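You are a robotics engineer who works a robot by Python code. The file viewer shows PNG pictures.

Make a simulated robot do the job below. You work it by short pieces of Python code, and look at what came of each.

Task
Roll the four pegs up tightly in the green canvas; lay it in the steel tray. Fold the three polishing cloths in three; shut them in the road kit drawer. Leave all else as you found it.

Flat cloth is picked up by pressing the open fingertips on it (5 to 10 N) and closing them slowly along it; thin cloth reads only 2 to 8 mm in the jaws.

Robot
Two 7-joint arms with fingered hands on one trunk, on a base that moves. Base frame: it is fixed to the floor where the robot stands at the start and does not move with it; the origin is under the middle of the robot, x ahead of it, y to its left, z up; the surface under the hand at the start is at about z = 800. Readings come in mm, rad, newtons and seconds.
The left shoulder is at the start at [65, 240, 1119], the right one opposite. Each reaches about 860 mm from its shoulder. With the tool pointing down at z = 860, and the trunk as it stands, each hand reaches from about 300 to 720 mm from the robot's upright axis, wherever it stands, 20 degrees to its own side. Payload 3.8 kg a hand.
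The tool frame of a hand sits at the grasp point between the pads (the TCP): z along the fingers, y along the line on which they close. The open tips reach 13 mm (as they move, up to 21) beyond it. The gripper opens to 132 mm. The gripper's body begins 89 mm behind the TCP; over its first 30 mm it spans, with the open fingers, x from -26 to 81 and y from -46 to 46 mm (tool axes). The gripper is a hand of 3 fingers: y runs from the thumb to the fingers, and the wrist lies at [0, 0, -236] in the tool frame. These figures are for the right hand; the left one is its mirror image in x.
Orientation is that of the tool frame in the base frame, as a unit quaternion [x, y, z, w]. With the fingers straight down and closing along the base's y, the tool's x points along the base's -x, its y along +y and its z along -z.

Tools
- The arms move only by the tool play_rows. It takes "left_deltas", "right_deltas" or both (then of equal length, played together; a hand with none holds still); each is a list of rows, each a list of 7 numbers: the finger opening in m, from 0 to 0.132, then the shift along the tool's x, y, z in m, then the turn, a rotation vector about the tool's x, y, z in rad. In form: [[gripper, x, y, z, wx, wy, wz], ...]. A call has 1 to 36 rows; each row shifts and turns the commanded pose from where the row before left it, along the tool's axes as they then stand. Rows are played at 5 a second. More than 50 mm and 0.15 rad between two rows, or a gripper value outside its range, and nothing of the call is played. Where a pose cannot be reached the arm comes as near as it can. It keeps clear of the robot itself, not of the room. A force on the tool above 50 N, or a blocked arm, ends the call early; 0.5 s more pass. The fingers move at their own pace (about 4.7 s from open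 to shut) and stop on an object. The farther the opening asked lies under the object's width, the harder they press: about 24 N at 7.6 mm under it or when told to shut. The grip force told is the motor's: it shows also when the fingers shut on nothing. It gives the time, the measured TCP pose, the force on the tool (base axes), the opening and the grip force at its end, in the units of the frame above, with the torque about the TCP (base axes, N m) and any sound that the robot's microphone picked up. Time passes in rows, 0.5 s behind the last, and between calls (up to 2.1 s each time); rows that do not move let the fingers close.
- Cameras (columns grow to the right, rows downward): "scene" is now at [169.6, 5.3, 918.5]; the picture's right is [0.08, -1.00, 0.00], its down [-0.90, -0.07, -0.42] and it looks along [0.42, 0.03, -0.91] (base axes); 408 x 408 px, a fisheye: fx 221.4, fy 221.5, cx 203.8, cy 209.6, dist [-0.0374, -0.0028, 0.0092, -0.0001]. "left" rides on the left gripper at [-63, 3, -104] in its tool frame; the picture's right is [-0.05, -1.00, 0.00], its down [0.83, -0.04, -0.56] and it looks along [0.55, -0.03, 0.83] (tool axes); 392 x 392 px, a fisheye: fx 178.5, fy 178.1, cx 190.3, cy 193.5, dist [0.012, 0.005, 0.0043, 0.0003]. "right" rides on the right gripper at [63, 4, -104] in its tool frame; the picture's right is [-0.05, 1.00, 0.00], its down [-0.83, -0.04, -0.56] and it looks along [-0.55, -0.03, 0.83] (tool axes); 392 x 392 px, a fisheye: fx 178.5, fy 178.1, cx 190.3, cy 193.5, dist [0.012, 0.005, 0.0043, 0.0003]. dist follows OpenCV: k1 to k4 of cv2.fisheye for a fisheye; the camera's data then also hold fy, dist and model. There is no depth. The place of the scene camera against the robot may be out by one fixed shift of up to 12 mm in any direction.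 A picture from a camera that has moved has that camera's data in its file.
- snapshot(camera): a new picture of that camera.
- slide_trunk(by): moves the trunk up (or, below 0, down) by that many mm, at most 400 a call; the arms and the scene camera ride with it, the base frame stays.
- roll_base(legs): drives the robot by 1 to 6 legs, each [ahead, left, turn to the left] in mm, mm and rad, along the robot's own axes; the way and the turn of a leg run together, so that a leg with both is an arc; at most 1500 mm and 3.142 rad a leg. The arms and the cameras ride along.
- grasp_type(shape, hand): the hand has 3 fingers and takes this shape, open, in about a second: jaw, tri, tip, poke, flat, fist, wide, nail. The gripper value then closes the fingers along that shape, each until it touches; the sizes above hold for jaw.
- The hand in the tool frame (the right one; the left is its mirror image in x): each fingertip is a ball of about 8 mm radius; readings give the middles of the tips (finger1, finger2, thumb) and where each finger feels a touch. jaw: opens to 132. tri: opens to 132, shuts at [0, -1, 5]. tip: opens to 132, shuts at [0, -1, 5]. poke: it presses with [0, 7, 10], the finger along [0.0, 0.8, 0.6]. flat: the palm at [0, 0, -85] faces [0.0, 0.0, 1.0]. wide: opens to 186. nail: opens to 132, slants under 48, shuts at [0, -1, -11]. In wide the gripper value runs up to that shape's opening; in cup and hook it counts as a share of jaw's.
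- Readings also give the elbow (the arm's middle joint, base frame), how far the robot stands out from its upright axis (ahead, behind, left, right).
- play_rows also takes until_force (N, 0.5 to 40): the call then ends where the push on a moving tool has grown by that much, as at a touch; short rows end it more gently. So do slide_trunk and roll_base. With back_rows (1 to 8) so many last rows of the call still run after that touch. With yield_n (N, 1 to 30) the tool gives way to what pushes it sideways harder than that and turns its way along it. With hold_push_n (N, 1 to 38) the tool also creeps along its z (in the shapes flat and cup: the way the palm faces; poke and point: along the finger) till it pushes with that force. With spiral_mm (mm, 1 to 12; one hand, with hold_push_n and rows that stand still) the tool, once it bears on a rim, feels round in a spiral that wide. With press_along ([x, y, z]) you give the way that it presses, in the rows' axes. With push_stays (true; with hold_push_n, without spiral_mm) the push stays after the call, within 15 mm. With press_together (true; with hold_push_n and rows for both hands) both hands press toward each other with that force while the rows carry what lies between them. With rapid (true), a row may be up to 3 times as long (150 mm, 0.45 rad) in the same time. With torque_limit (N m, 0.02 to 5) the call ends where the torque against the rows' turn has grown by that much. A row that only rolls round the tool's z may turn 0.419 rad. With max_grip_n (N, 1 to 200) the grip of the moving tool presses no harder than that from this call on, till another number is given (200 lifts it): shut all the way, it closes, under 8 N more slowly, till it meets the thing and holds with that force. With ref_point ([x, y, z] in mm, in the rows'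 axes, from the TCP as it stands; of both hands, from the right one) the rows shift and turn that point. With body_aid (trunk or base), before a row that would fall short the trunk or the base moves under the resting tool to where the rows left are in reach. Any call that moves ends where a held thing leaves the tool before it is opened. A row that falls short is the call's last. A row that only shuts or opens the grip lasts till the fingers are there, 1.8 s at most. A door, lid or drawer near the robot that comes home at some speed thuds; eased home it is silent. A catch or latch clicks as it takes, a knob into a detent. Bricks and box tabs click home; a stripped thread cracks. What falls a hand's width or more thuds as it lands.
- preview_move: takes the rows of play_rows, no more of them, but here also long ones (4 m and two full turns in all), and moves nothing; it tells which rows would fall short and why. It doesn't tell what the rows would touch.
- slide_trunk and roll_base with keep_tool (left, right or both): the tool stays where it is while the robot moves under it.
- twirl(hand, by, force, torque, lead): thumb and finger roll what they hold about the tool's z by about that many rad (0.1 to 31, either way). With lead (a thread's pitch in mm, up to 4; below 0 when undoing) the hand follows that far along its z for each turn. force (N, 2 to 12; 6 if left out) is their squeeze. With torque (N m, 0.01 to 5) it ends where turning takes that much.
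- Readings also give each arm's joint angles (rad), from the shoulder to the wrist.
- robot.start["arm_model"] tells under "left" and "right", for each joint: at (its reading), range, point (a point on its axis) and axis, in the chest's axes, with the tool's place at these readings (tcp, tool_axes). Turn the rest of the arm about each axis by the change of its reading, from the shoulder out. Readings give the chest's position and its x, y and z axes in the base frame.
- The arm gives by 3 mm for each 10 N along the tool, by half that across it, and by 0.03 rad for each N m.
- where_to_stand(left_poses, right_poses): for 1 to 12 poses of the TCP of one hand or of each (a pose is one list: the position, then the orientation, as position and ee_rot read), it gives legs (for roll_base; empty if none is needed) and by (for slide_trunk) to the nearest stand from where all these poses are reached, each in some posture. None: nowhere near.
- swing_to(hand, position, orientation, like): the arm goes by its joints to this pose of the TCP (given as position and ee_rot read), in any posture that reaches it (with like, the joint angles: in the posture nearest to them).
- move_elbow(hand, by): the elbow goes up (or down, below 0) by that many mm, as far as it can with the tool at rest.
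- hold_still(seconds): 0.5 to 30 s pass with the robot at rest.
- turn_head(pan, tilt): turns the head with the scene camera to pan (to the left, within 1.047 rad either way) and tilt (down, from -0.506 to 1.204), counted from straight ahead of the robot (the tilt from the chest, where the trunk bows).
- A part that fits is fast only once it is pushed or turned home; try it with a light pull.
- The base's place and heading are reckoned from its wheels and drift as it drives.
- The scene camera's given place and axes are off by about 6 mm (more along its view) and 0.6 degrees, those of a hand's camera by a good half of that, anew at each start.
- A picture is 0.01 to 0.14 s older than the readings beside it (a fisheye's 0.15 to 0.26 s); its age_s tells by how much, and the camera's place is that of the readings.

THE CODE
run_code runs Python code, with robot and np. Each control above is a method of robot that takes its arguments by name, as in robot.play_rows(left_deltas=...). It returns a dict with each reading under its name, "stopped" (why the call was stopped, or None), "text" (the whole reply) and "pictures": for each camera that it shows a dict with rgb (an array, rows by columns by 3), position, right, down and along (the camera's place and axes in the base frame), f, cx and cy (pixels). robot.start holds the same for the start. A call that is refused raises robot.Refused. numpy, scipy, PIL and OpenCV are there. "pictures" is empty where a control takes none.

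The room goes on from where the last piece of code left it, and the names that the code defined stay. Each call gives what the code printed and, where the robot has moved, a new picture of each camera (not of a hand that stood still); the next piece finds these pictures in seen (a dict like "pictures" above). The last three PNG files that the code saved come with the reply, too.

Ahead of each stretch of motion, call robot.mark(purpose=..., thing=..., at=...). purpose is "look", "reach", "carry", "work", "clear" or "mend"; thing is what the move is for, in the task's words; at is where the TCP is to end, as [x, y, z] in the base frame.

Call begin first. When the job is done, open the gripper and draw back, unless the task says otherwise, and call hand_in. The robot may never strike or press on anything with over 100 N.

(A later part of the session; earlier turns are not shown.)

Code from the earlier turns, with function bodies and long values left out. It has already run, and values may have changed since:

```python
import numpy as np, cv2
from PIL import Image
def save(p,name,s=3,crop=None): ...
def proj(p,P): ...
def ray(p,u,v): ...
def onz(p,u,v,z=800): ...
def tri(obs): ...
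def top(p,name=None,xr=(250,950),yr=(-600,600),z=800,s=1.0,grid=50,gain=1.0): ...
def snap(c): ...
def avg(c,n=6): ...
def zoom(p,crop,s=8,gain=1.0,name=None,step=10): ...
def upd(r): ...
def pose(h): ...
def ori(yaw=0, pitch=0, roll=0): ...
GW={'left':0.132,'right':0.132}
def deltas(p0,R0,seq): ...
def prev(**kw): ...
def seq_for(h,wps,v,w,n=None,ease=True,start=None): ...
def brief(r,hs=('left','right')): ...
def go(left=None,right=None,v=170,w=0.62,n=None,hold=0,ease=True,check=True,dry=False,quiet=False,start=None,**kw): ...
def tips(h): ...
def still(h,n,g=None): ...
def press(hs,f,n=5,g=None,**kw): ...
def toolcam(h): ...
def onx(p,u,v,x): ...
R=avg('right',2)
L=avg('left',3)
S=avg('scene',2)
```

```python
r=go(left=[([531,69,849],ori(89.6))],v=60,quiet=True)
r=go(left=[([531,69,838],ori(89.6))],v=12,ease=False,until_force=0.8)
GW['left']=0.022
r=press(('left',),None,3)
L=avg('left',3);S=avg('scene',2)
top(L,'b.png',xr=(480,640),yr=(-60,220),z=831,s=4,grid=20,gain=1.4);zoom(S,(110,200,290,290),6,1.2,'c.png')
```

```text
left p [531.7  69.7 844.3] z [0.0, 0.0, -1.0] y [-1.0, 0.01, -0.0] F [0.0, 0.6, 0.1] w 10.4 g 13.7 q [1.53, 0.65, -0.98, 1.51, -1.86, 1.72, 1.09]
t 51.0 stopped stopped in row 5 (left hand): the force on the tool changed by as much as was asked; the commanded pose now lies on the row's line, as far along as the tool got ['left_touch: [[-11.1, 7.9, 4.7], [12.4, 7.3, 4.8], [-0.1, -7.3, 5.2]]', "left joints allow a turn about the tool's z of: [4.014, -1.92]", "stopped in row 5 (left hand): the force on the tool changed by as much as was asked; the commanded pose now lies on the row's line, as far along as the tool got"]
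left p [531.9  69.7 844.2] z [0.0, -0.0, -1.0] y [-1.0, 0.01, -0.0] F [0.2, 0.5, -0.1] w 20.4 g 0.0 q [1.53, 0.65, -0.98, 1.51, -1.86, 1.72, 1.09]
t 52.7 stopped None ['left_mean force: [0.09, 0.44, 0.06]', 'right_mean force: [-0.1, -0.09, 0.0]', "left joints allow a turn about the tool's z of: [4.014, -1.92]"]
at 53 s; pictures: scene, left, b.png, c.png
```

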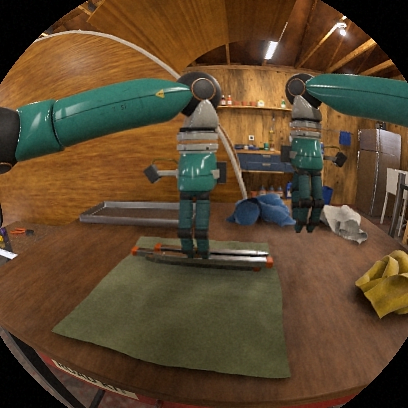

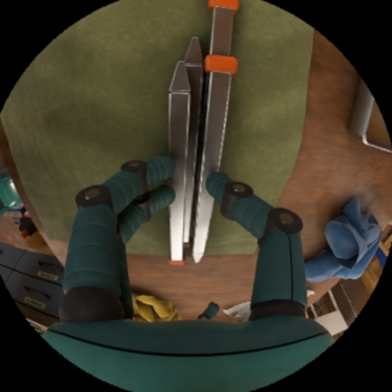

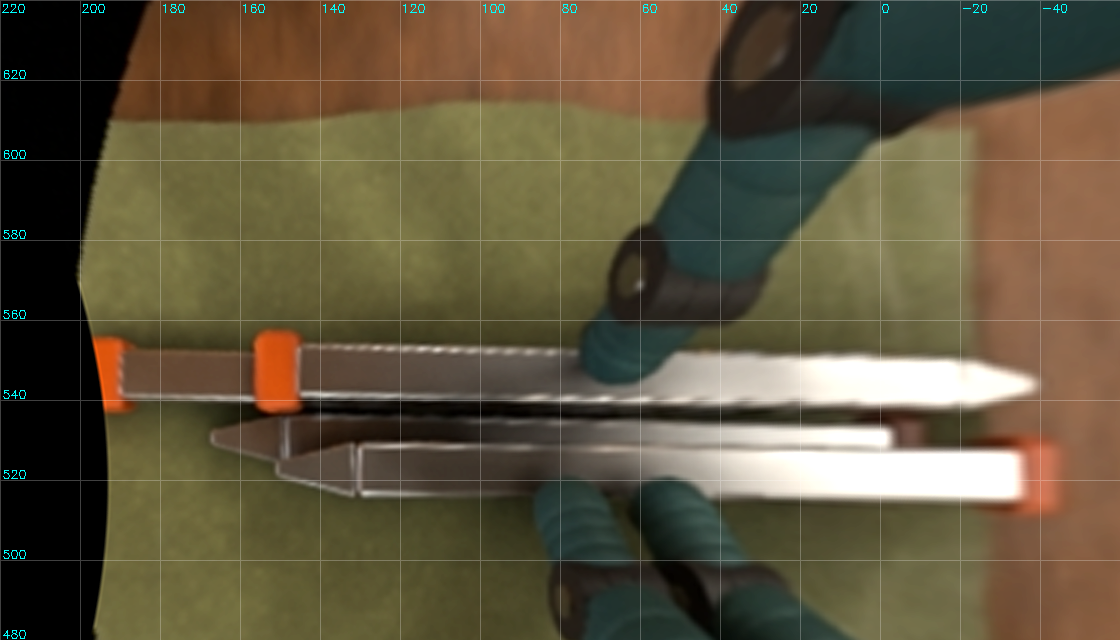

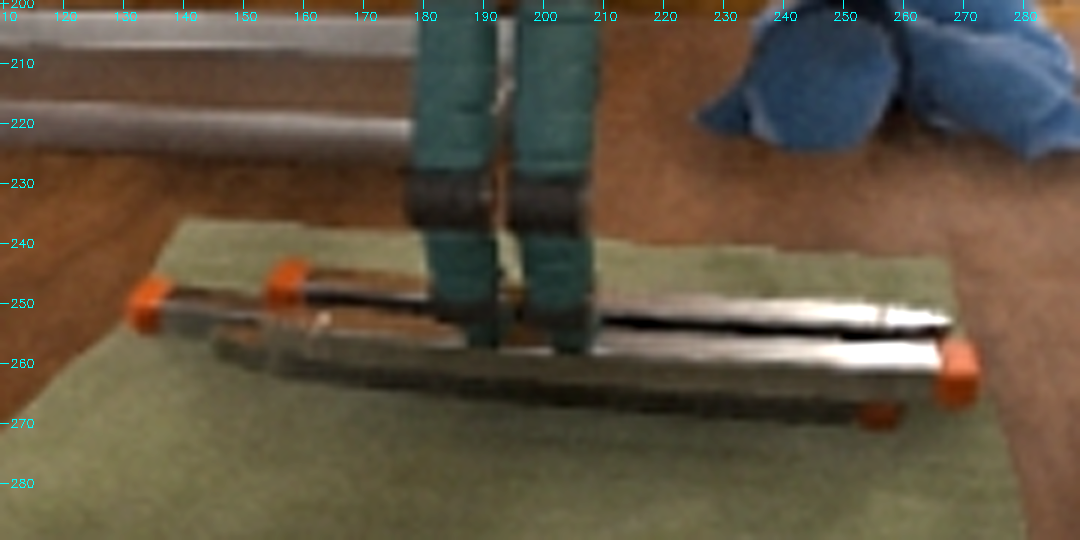

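```python
L=avg('left',3);S=avg('scene',3);R=avg('right',3)
zoom(L,(130,0,280,280),4,1.5,'a.png');zoom(R,(160,170,330,310),7,1.3,'b.png');zoom(S,(110,220,290,290),6,1.4,'c.png')
```

```text
at 53 s; pictures: a.png, b.png, c.png
```

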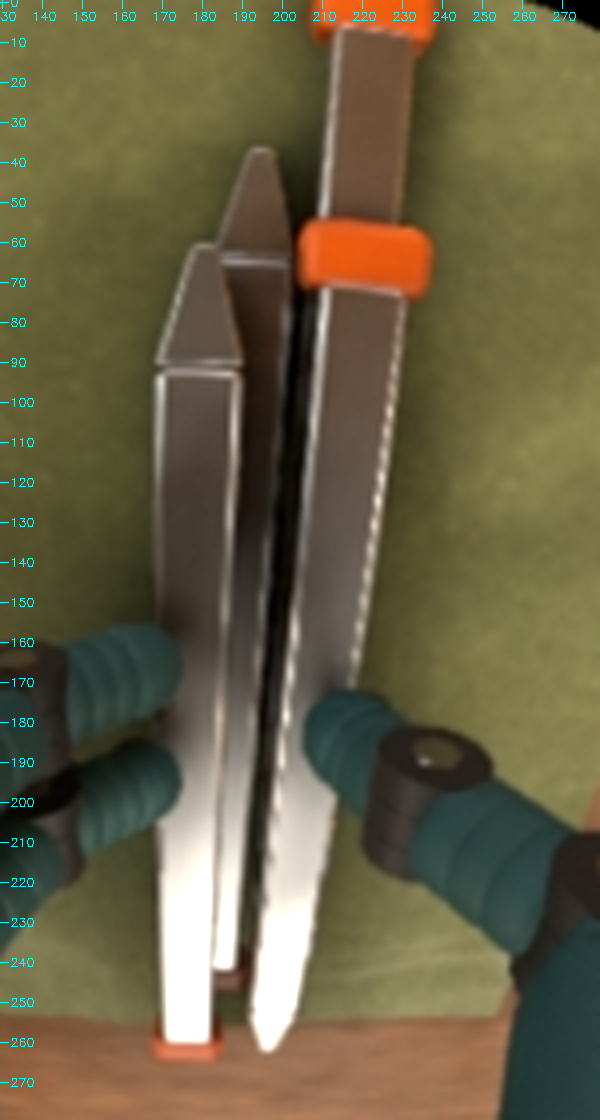

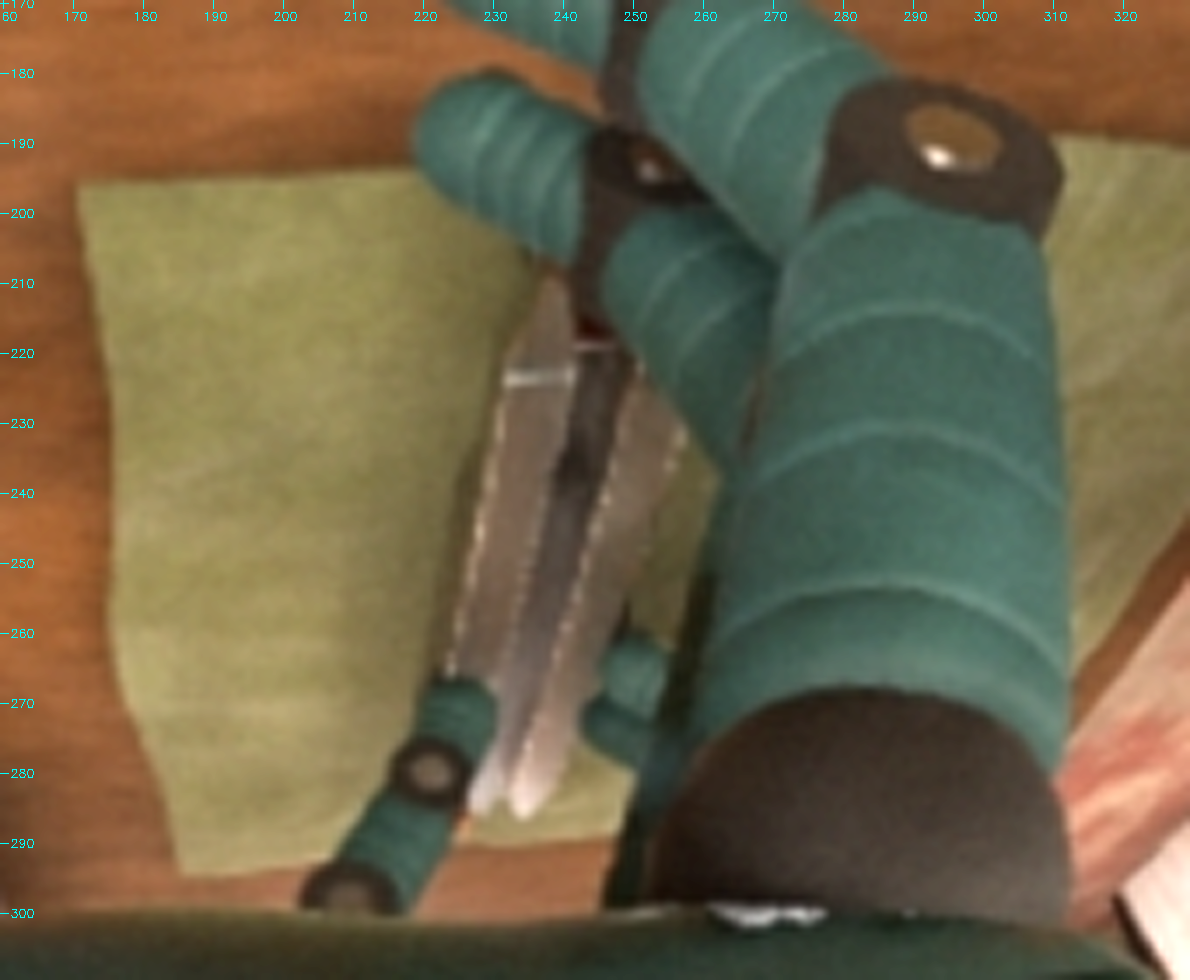

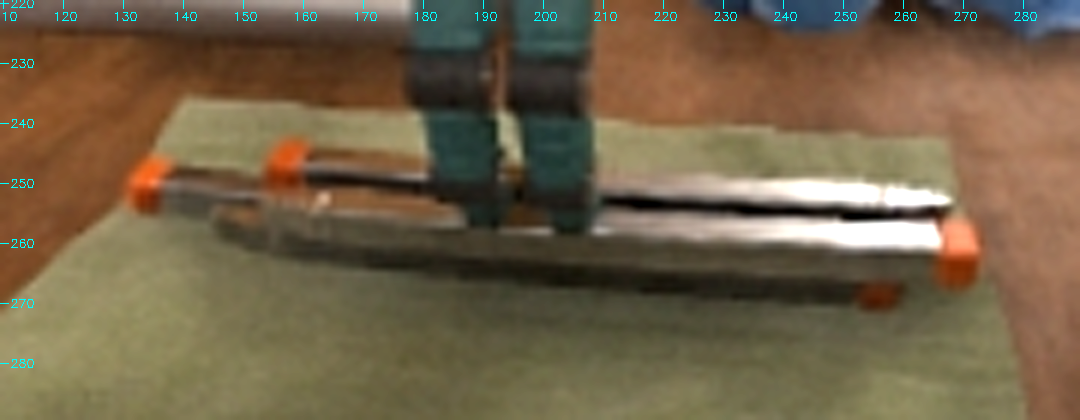

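```python
robot.mark(purpose='mend',thing='the two top pegs, which slid lengthwise',at=[538,95,833])
r=go(left=[([533,66,848],ori(89.6),48),([535,60,848],ori(89.6),48,12)],hold=2,quiet=True)
r=go(left=[([535,58,834.5],ori(89.6),48)],v=50,quiet=True)
GW['left']=0.0
r=press(('left',),None,7,max_grip_n=8)
L=avg('left',2);S=avg('scene',2)
top(L,'b.png',xr=(480,640),yr=(-60,220),z=831,s=4,grid=20,gain=1.4);zoom(S,(110,200,290,290),6,1.2,'c.png')
```

```text
left p [534.9  58.5 834. ] z [0.0, -0.0, -1.0] y [-1.0, 0.01, -0.0] F [0.4, 0.2, -0.9] w 23.5 g 8.1 q [1.54, 0.61, -0.99, 1.46, -1.88, 1.7, 1.09]
t 61.9 stopped None ['left_mean force: [0.27, 0.27, -0.6]', 'left_touch: [[-12.1, 15.2, 5.6], [10.5, 13.8, 4.4], [0.8, -12.7, 3.7]]', 'right_mean force: [-0.07, -0.12, 0.05]', "left joints allow a turn about the tool's z of: [4.014, -2.094]"]
at 63 s; pictures: scene, left, b.png, c.png
```

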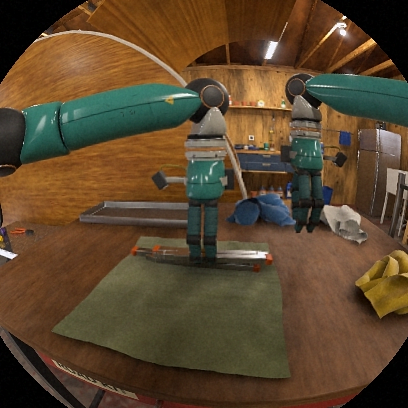

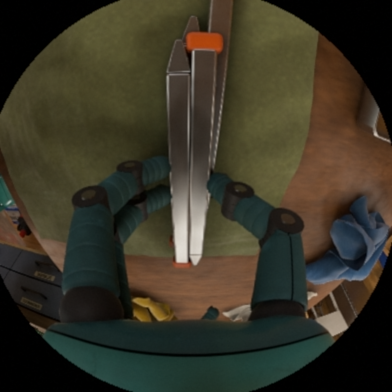

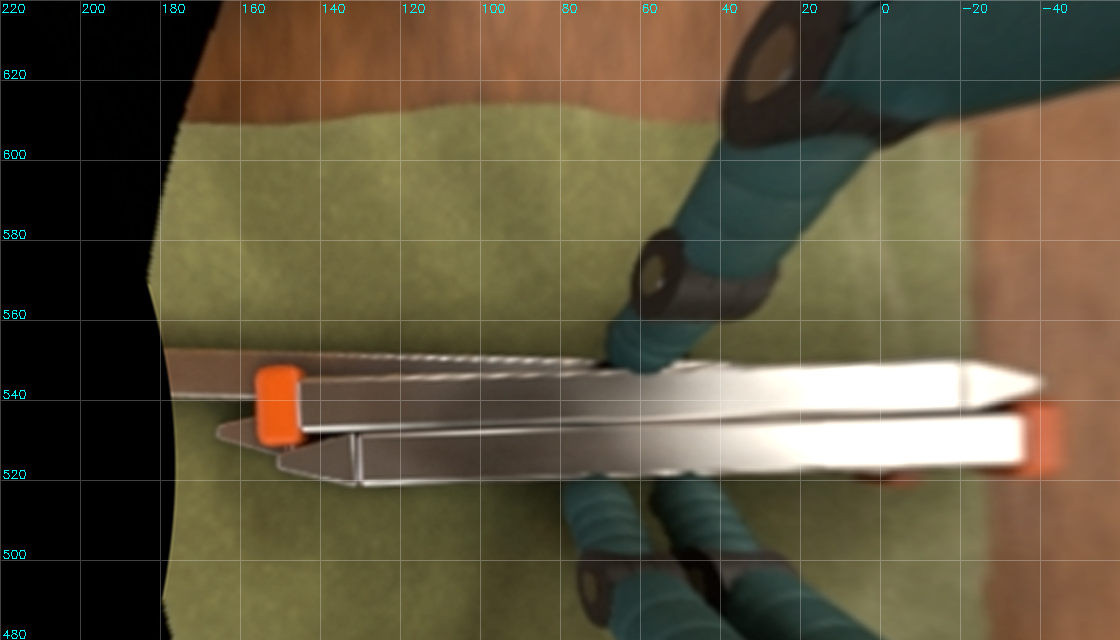

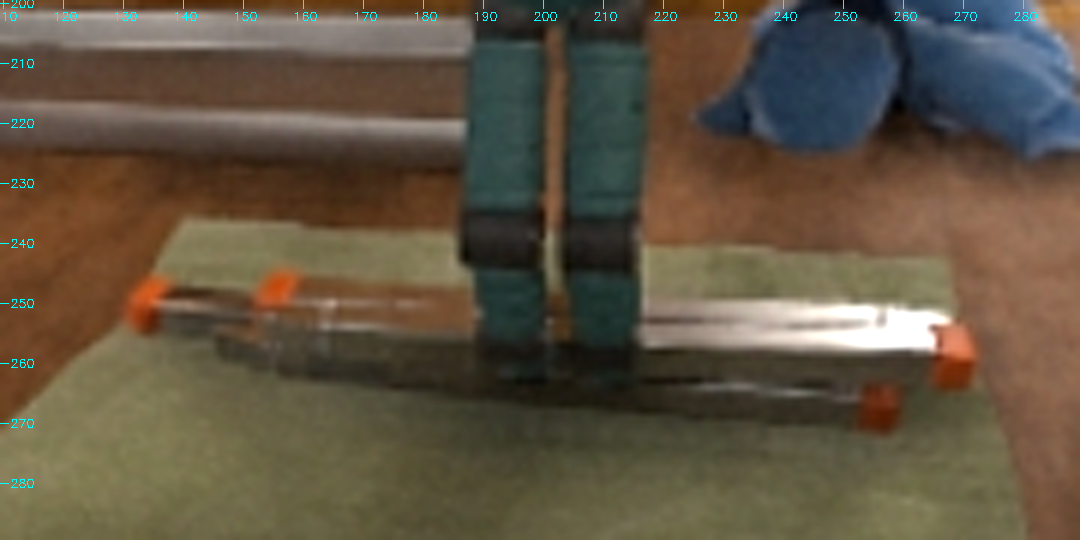

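```python
r=go(left=[([535,59,839],ori(89)),([538.3,86,839],ori(87.4)),([538.3,88,836],ori(87.4))],v=50,quiet=True)
r=go(left=[([538.3,88,828],ori(87.4))],v=10,ease=False,until_force=1.2)
GW['left']=0.036
r=press(('left',),None,2)
r=go(left=[([538,90,862],ori(88),30),([544,200,866],ori(90),5),([546,232,845],ori(90),0)],hold=1)
L=avg('left',2);S=avg('scene',2)
top(L,'b.png',xr=(480,640),yr=(0,280),z=819,s=4,grid=20,gain=1.4);zoom(S,(110,200,290,290),6,1.2,'c.png')
```

```text
left p [538.8  87.7 833.6] z [0.0, 0.0, -1.0] y [-1.0, 0.05, -0.0] F [0.1, 0.7, 0.4] w 23.0 g 7.9 q [1.51, 0.68, -0.98, 1.49, -1.86, 1.69, 1.01]
t 67.8 stopped stopped in row 4 (left hand): the force on the tool changed by as much as was asked; the commanded pose now lies on the row's line, as far along as the tool got ['left_touch: [[-12.3, 15.0, 5.2], [11.5, 13.2, 5.1], [0.4, -12.8, 3.7]]', "left joints allow a turn about the tool's z of: [4.014, -2.094]", "stopped in row 4 (left hand): the force on the tool changed by as much as was asked; the commanded pose now lies on the row's line, as far along as the tool got"]
left p [538.9  87.8 833.6] z [0.0, 0.0, -1.0] y [-1.0, 0.05, -0.0] F [0.0, 0.4, 0.3] w 36.7 g 0.1 q [1.51, 0.68, -0.98, 1.49, -1.86, 1.69, 1.01]
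t 69.5 stopped None ['left_mean force: [0.06, 0.46, 0.28]', 'right_mean force: [-0.04, -0.08, 0.06]', "left joints allow a turn about the tool's z of: [4.014, -2.094]"]
left p [546.1 232.3 844.9] z [-0.0, -0.0, -1.0] y [-1.0, 0.0, 0.0] F [0.1, 0.4, 0.1] w 0.0 g 2.6 q [1.39, 1.0, -0.89, 1.57, -1.78, 1.66, 0.81]
t 71.8 stopped None ["left joints allow a turn about the tool's z of: [3.84, -2.269]"]
at 72 s; pictures: scene, left, b.png, c.png
```

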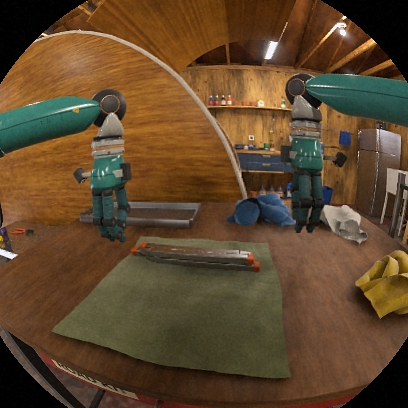

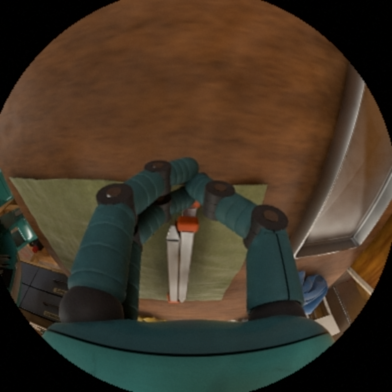

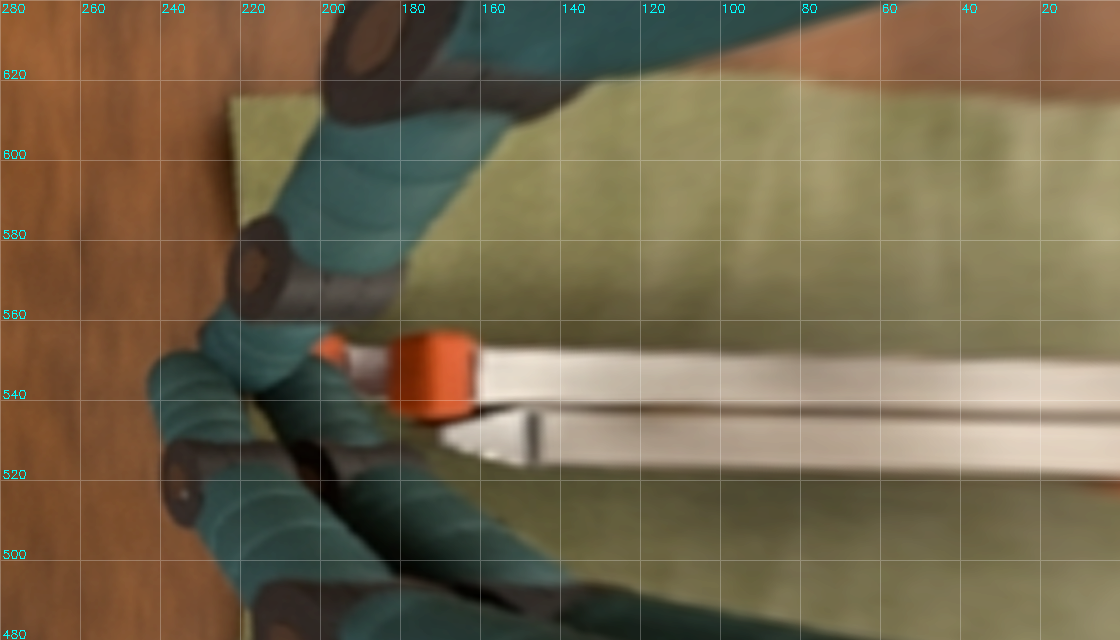

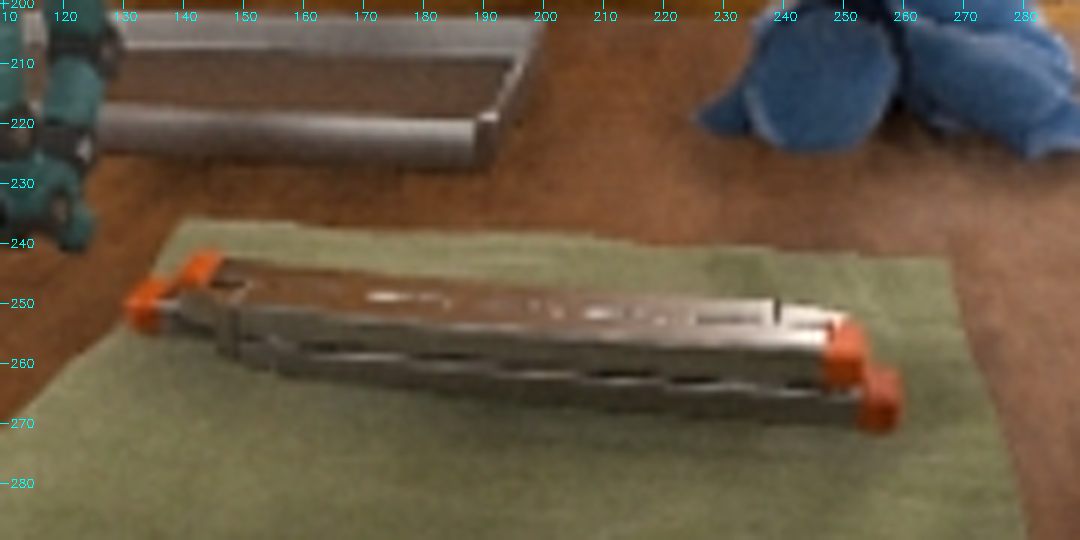

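```python
robot.mark(purpose='mend',thing='the lower peg that sticks out',at=[554,208,824])
r=go(left=[([554,233,824],ori(90),0)],v=60,quiet=True)
r=go(left=[([554,208,824],ori(90),0)],v=25,ease=False,until_force=4)
robot.mark(purpose='reach',thing='the far edge of the green canvas',at=[618,158,850])
r=go(left=[([555,216,830],ori(90),0,60),([580,205,862],ori(90),46),([618,158,850],ori(90),46)],right=[([600,-115,868],ori(90),46),([618,0,848],ori(90),46)],hold=2)
L=avg('left',2);S=avg('scene',2);R=avg('right',2)
a=top(L,None,xr=(480,680),yr=(-80,260),z=807,s=3,grid=20,gain=1.4);b=top(R,None,xr=(480,680),yr=(-80,260),z=802,s=3,grid=20)
Image.fromarray(np.vstack([a,b])).save('a.png');zoom(S,(110,200,290,290),6,1.2,'c.png')
```

```text
left p [554. 207. 824.] z [0.01, -0.0, -1.0] y [-1.0, -0.0, -0.01] F [0.4, 0.6, 0.1] w 0.0 g 2.6 q [1.4, 0.93, -0.92, 1.53, -1.83, 1.64, 0.84]
t 74.5 stopped None ["left joints allow a turn about the tool's z of: [3.84, -2.269]"]
left p [617.9 158.4 850.4] z [-0.0, 0.0, -1.0] y [-1.0, -0.0, 0.0] F [0.4, 0.3, -0.2] w 46.5 g 0.1 q [1.59, 0.7, -0.97, 1.13, -1.84, 1.66, 0.71]
right p [618.2  -0.  848.5] z [0.0, -0.0, -1.0] y [-1.0, -0.0, -0.0] F [0.2, -0.3, 0.0] w 45.9 g 0.2 q [1.78, 0.32, -1.1, 0.77, 1.32, -1.59, -2.35]
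t 76.3 stopped None ['left_mean force: [0.35, 0.2, -0.13]', 'right_mean force: [-0.05, 0.01, -0.06]', "left joints allow a turn about the tool's z of: [3.665, -2.443]", "right joints allow a turn about the tool's z of: [5.411, -0.524]"]
at 76 s; pictures: scene, right, left, a.png, c.png
```

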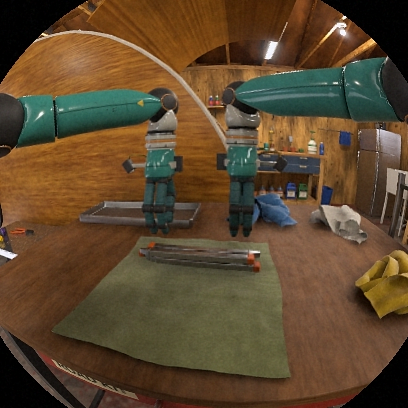

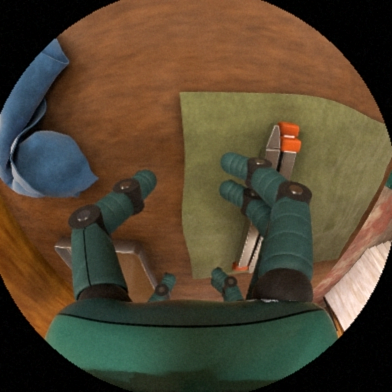

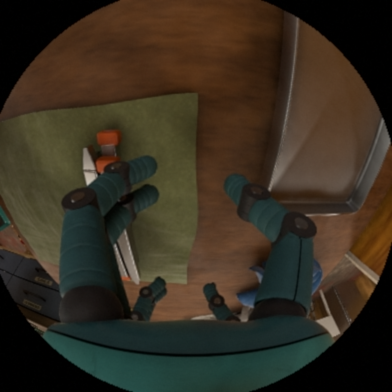

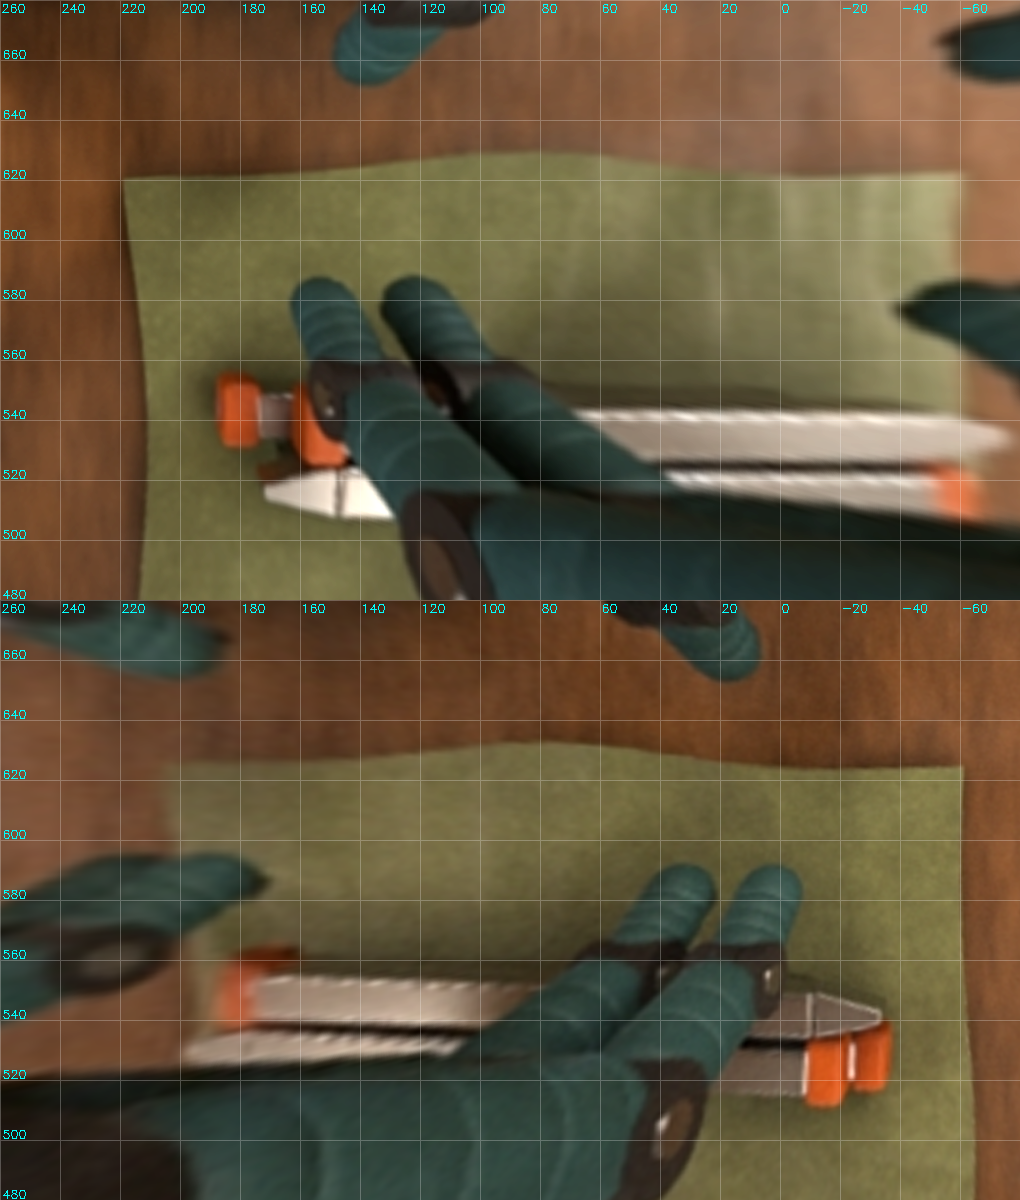

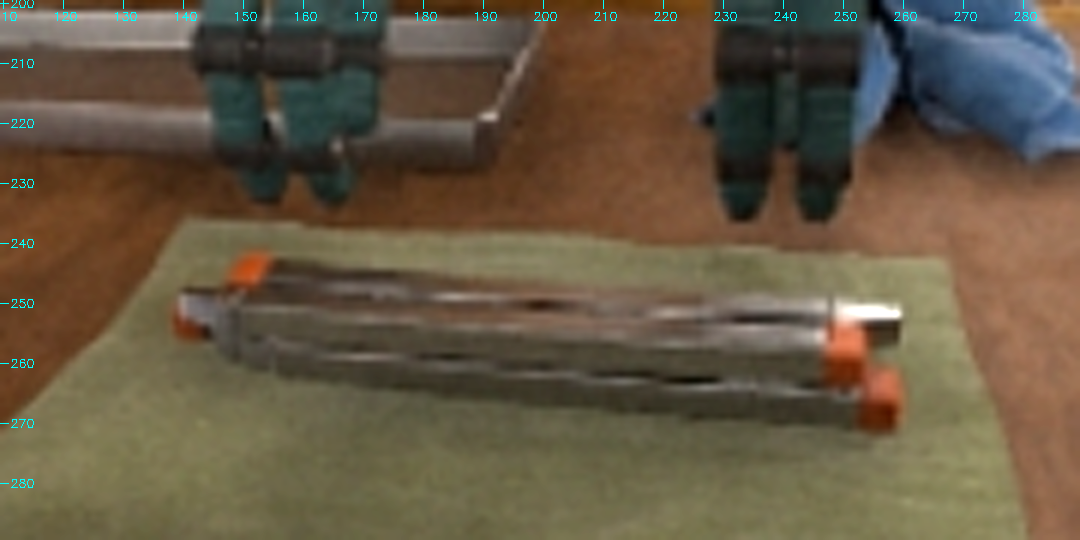

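```python
r=go(left=[([610,158,824],ori(90,2.5),36)],right=[([612,0,820],ori(90,2.5),36)],v=70,quiet=True)
r=press(('left','right'),6,9)
print(tips('left'),tips('right'))
```

```text
left p [610.6 158.  821.5] z [-0.03, -0.0, -1.0] y [-1.0, -0.0, 0.03] F [1.1, 1.2, 6.1] w 35.8 g 0.0 q [1.55, 0.69, -0.98, 1.11, -1.84, 1.63, 0.7]
right p [611.8  -0.5 816.1] z [-0.04, 0.0, -1.0] y [-1.0, 0.01, 0.04] F [0.1, -1.6, 4.5] w 35.8 g 0.1 q [1.74, 0.27, -1.1, 0.68, 1.32, -1.56, -2.39]
t 79.8 stopped None ['left_mean force: [0.88, 1.01, 5.22]', 'left_touch: [-, -, [-1.8, -30.4, 13.9]]', 'right_mean force: [0.45, -1.03, 4.82]', 'right_touch: [-, -, [2.3, -30.2, 14.7]]', "left joints allow a turn about the tool's z of: [3.665, -2.618]", "right joints allow a turn about the tool's z of: [5.411, -0.524]"]
[[585.3 170.4 816.7]
 [585.3 145.8 817.1]
 [637.  158.3 817. ]] [[586.5 -12.5 812.2]
 [585.5  11.9 812.7]
 [638.2   0.4 811.1]]
at 80 s; pictures: scene, right, left
```

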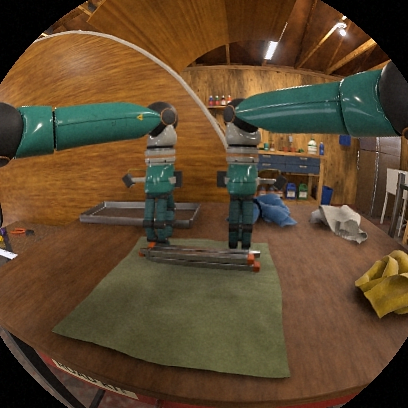

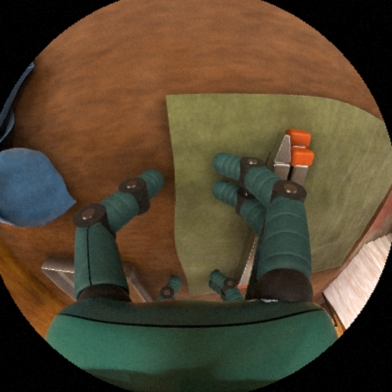

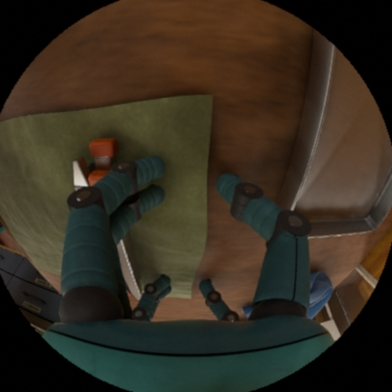

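```python
robot.mark(purpose='work',thing='pinch up the far edge of the canvas',at=[595,158,821])
rows=[]
for g in (32,28,24,20,16,12):
    rows.append([g/1000,0,0.002,0,0,0,0])
rows+= [[0,0,0.002,0,0,0,0],[0,0,0.002,0,0,0,0],[0,0,0,0,0,0,0],[0,0,0,0,0,0,0]]
r=upd(robot.play_rows(left_deltas=rows,right_deltas=rows,hold_push_n=6,max_grip_n=16)); brief(r)
GW['left']=GW['right']=0
L=avg('left',2);S=avg('scene',2);R=avg('right',2)
zoom(L,(60,70,300,310),4,1.5,'a.png');zoom(R,(80,70,320,310),4,1.2,'b.png');zoom(S,(110,200,290,290),6,1.2,'c.png')
```

```text
left p [594.4 157.2 820.5] z [-0.03, -0.0, -1.0] y [-1.0, 0.0, 0.03] F [-0.6, 0.4, 4.9] w 0.0 g 16.5 q [1.52, 0.72, -0.98, 1.21, -1.83, 1.64, 0.75]
right p [595.2   0.3 811.4] z [-0.05, 0.0, -1.0] y [-1.0, 0.0, 0.05] F [-0.5, -0.1, 5.8] w 3.9 g 16.0 q [1.7, 0.32, -1.09, 0.83, 1.32, -1.58, -2.31]
t 82.3 stopped None ['left_mean force: [0.75, 0.59, 8.34]', 'right_mean force: [0.1, 0.14, 5.98]', "left joints allow a turn about the tool's z of: [3.665, -2.269]", "right joints allow a turn about the tool's z of: [5.411, -0.698]"]
at 82 s; pictures: scene, right, left, a.png, b.png, c.png
```

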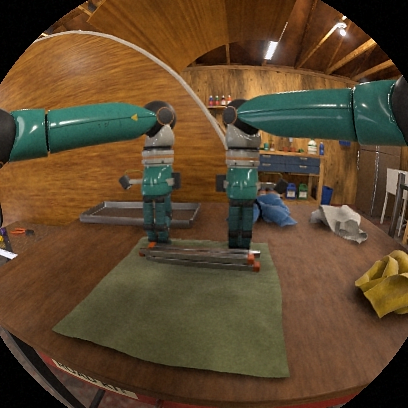

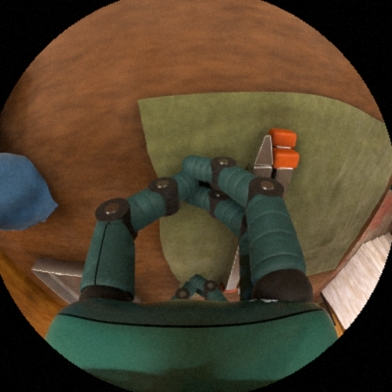

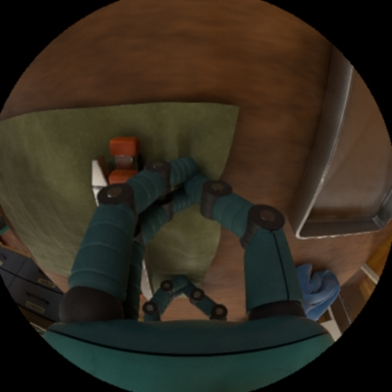

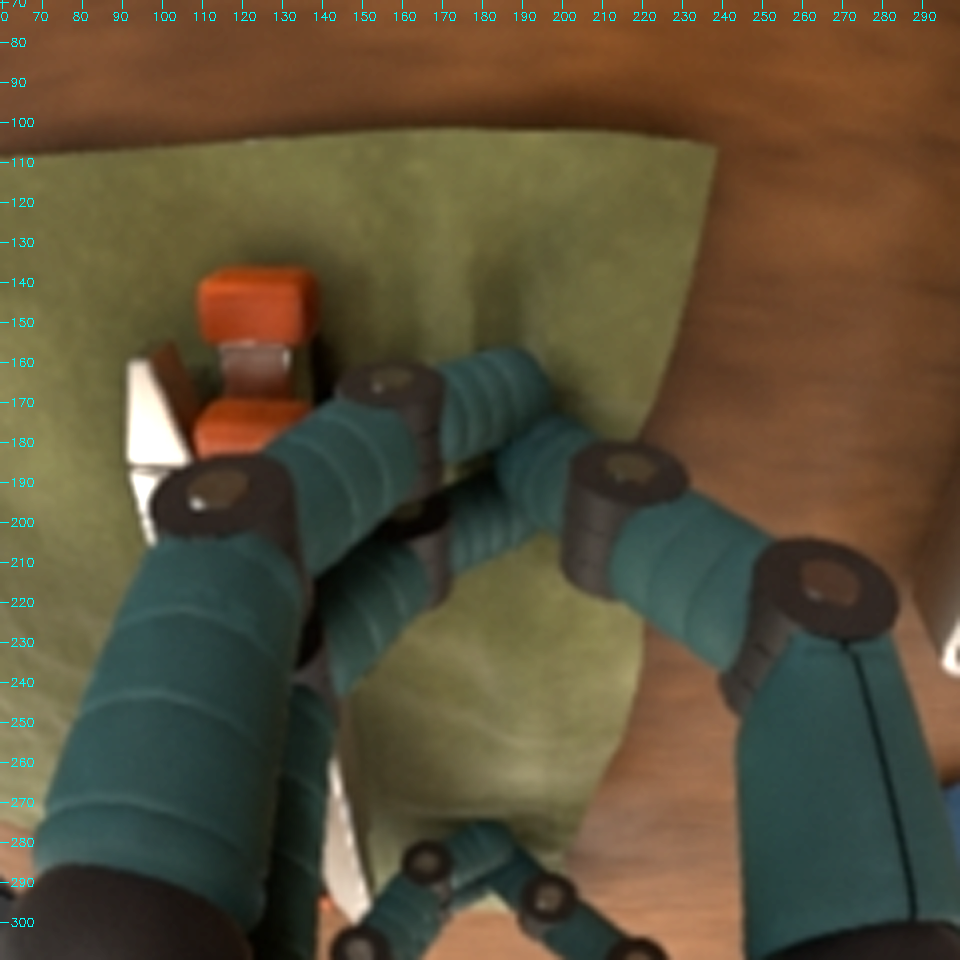

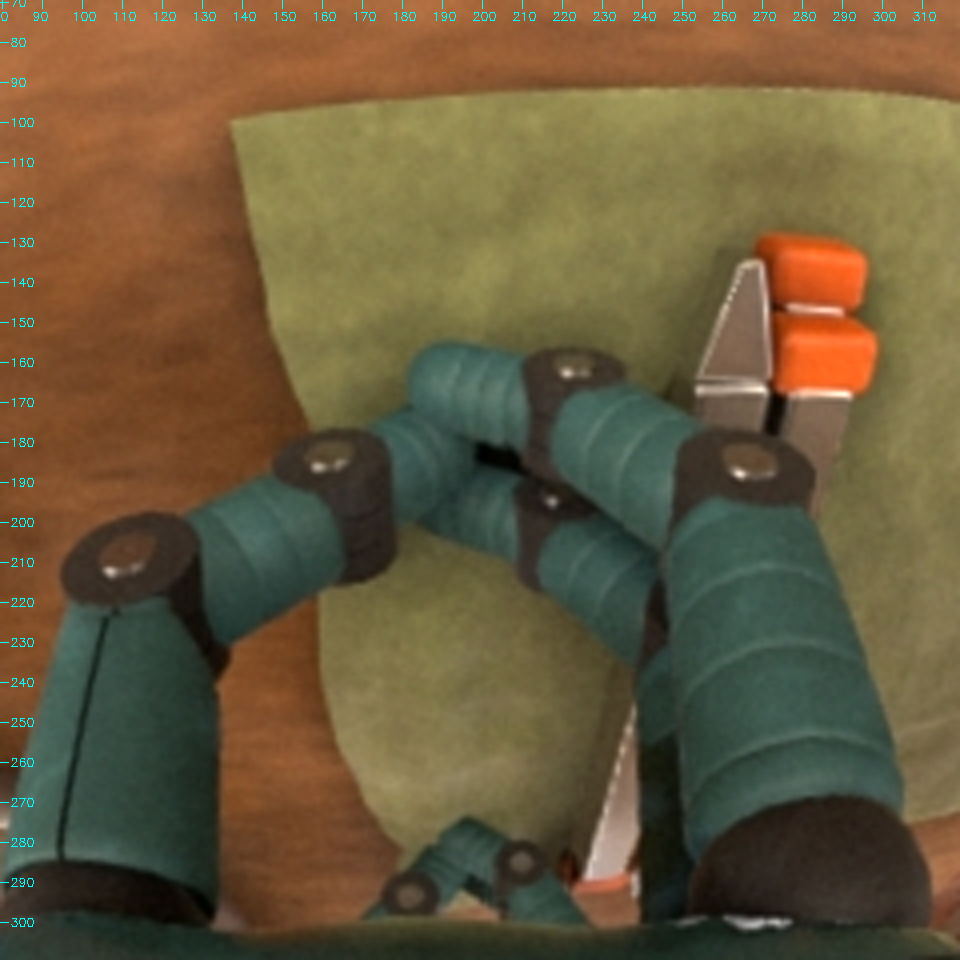

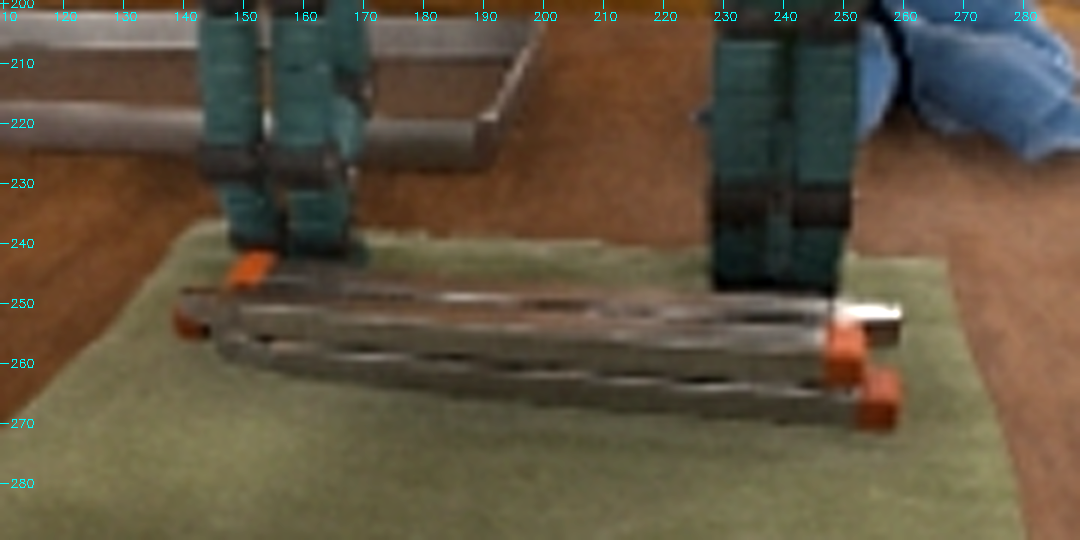

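```python
print(r['left_fingertips'],r['right_fingertips'],r['left_moment'],r['right_moment'])
r=go(left=[([590,157.5,840],ori(90,2.5),0)],right=[([591,0,832],ori(90,2.5),0)],v=40,hold=1)
print(r['left_fingertips'],r['right_fingertips'])
L=avg('left',2);S=avg('scene',2);R=avg('right',2)
zoom(L,(60,70,300,310),4,1.5,'a.png');zoom(R,(80,70,320,310),4,1.2,'b.png');zoom(S,(110,200,290,290),6,1.2,'c.png')
```

```text
[[-11.4, 2.4, 5.2], [11.6, 2.2, 5.1], [0.5, -3.1, 2.8]] [[12.5, 5.0, 1.5], [-12.4, 3.0, 2.5], [0.2, 0.0, 0.1]] [-0.1, 0.05, 0.01] [-0.02, 0.02, 0.01]
left p [590.5 158.4 831.9] z [-0.05, -0.0, -1.0] y [-1.0, 0.0, 0.05] F [0.2, 0.4, 0.0] w 0.0 g 16.0 q [1.53, 0.74, -0.97, 1.23, -1.82, 1.67, 0.77]
right p [592.4  -0.8 823.8] z [-0.05, 0.0, -1.0] y [-1.0, 0.01, 0.05] F [0.3, -0.1, -0.2] w 0.0 g 15.5 q [1.71, 0.35, -1.08, 0.88, 1.32, -1.61, -2.28]
t 83.5 stopped stopped in row 4 (right hand): the held thing left the tool; the commanded pose is now the measured one ["left joints allow a turn about the tool's z of: [3.665, -2.269]", "right joints allow a turn about the tool's z of: [5.411, -0.698]", 'stopped in row 4 (right hand): the held thing left the tool; the commanded pose is now the measured one']
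[[-12.3, 1.9, 4.8], [11.7, -0.1, 3.3], [0.0, -1.4, 2.9]] [[12.2, 2.8, 3.0], [-12.2, 2.5, 2.2], [0.2, 0.0, 0.1]]
at 85 s; pictures: scene, right, left, a.png, b.png, c.png
```

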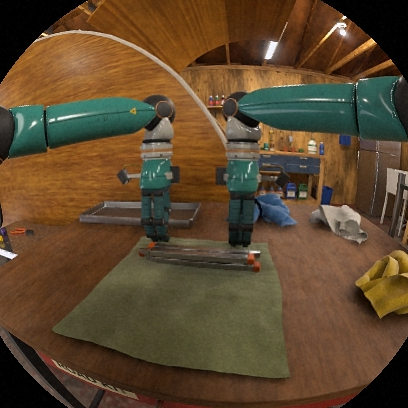

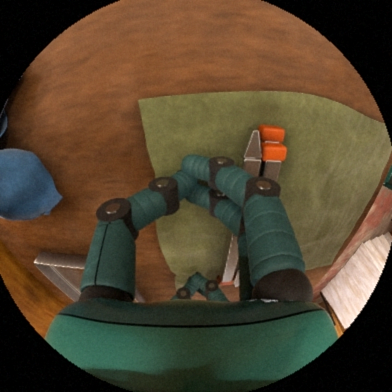

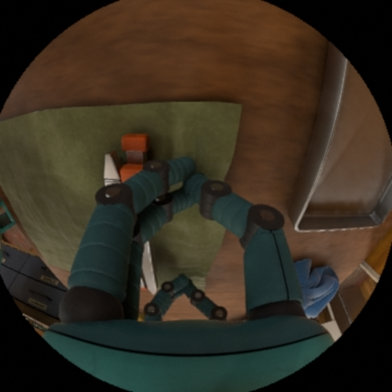

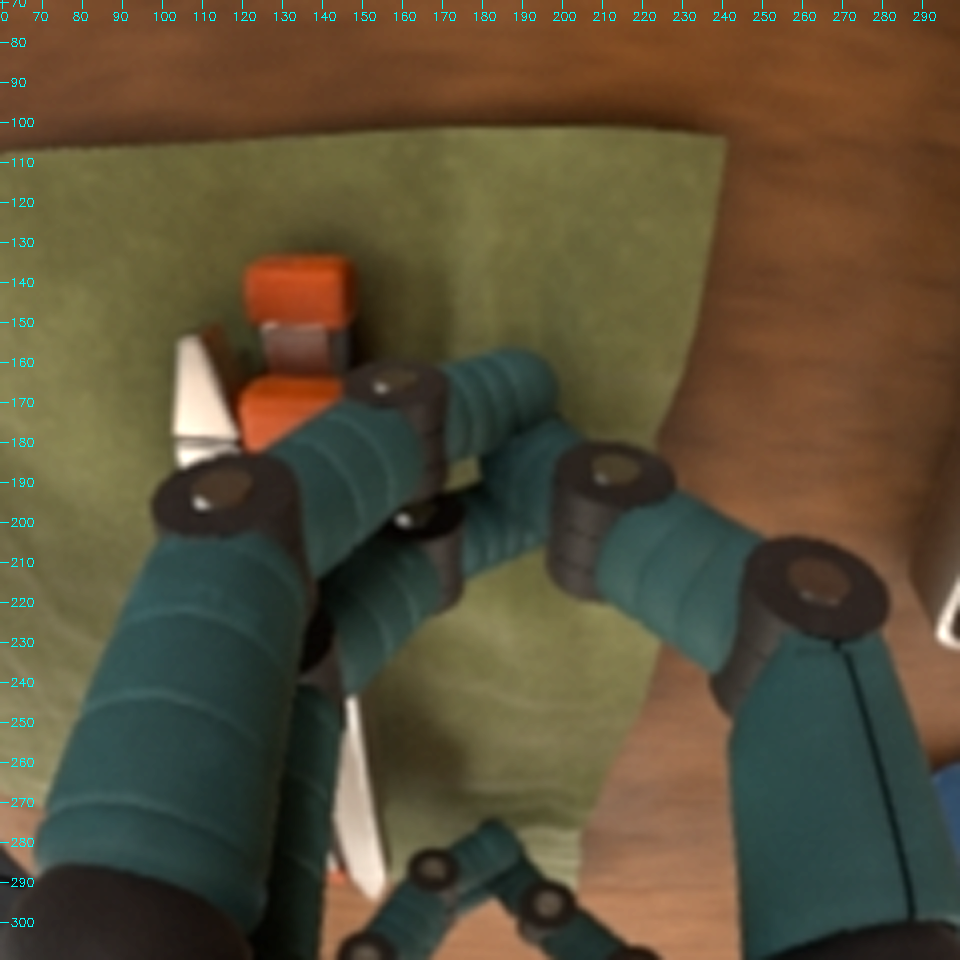

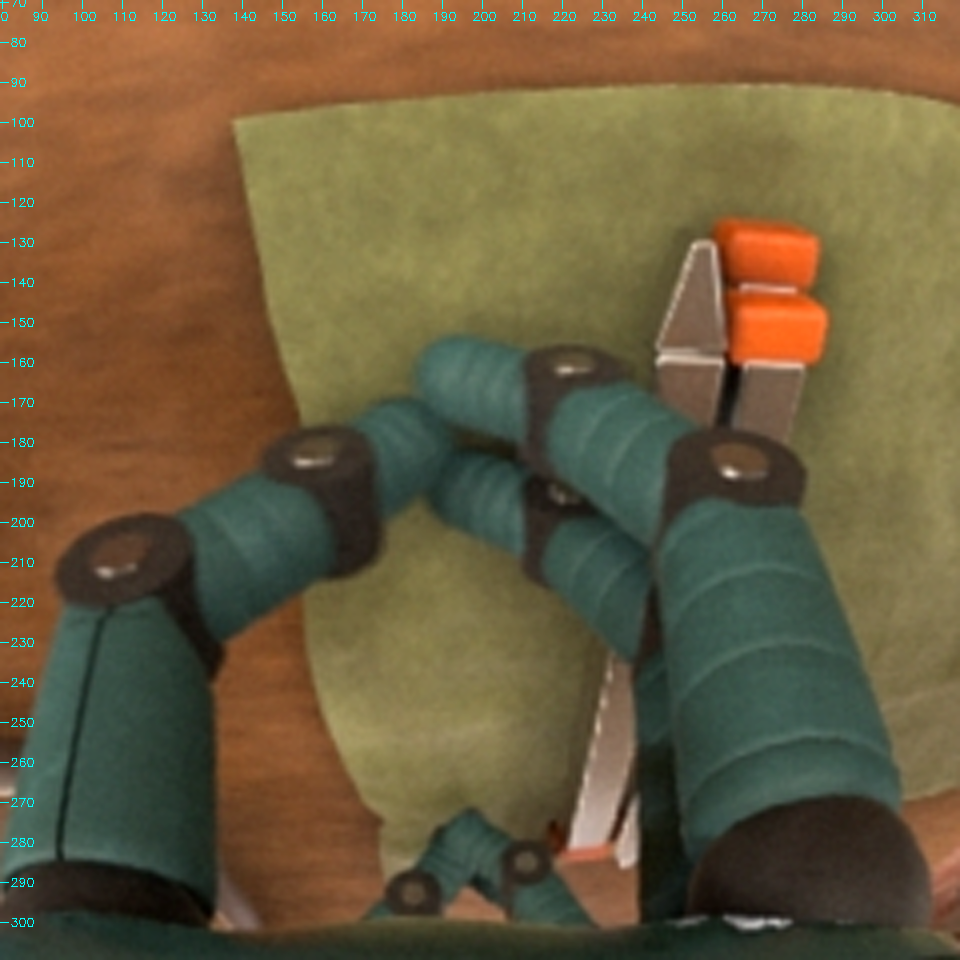

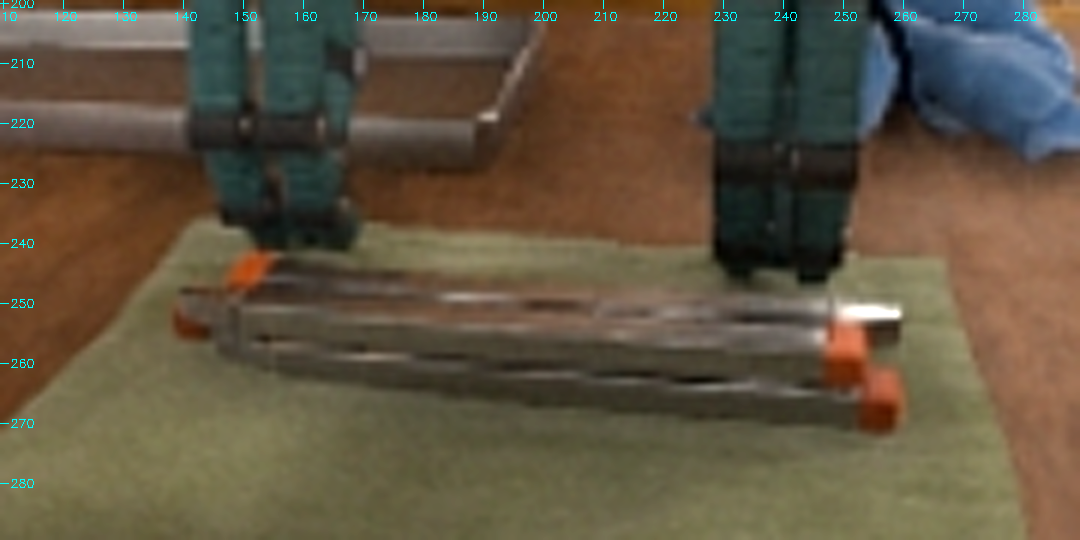

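```python
a=top(L,None,xr=(520,660),yr=(60,260),z=808,s=4,grid=20,gain=1.4);b=top(R,None,xr=(520,660),yr=(-100,100),z=802,s=4,grid=20)
Image.fromarray(np.hstack([a,b])).save('t.png')
```

```text
at 85 s; pictures: t.png
```

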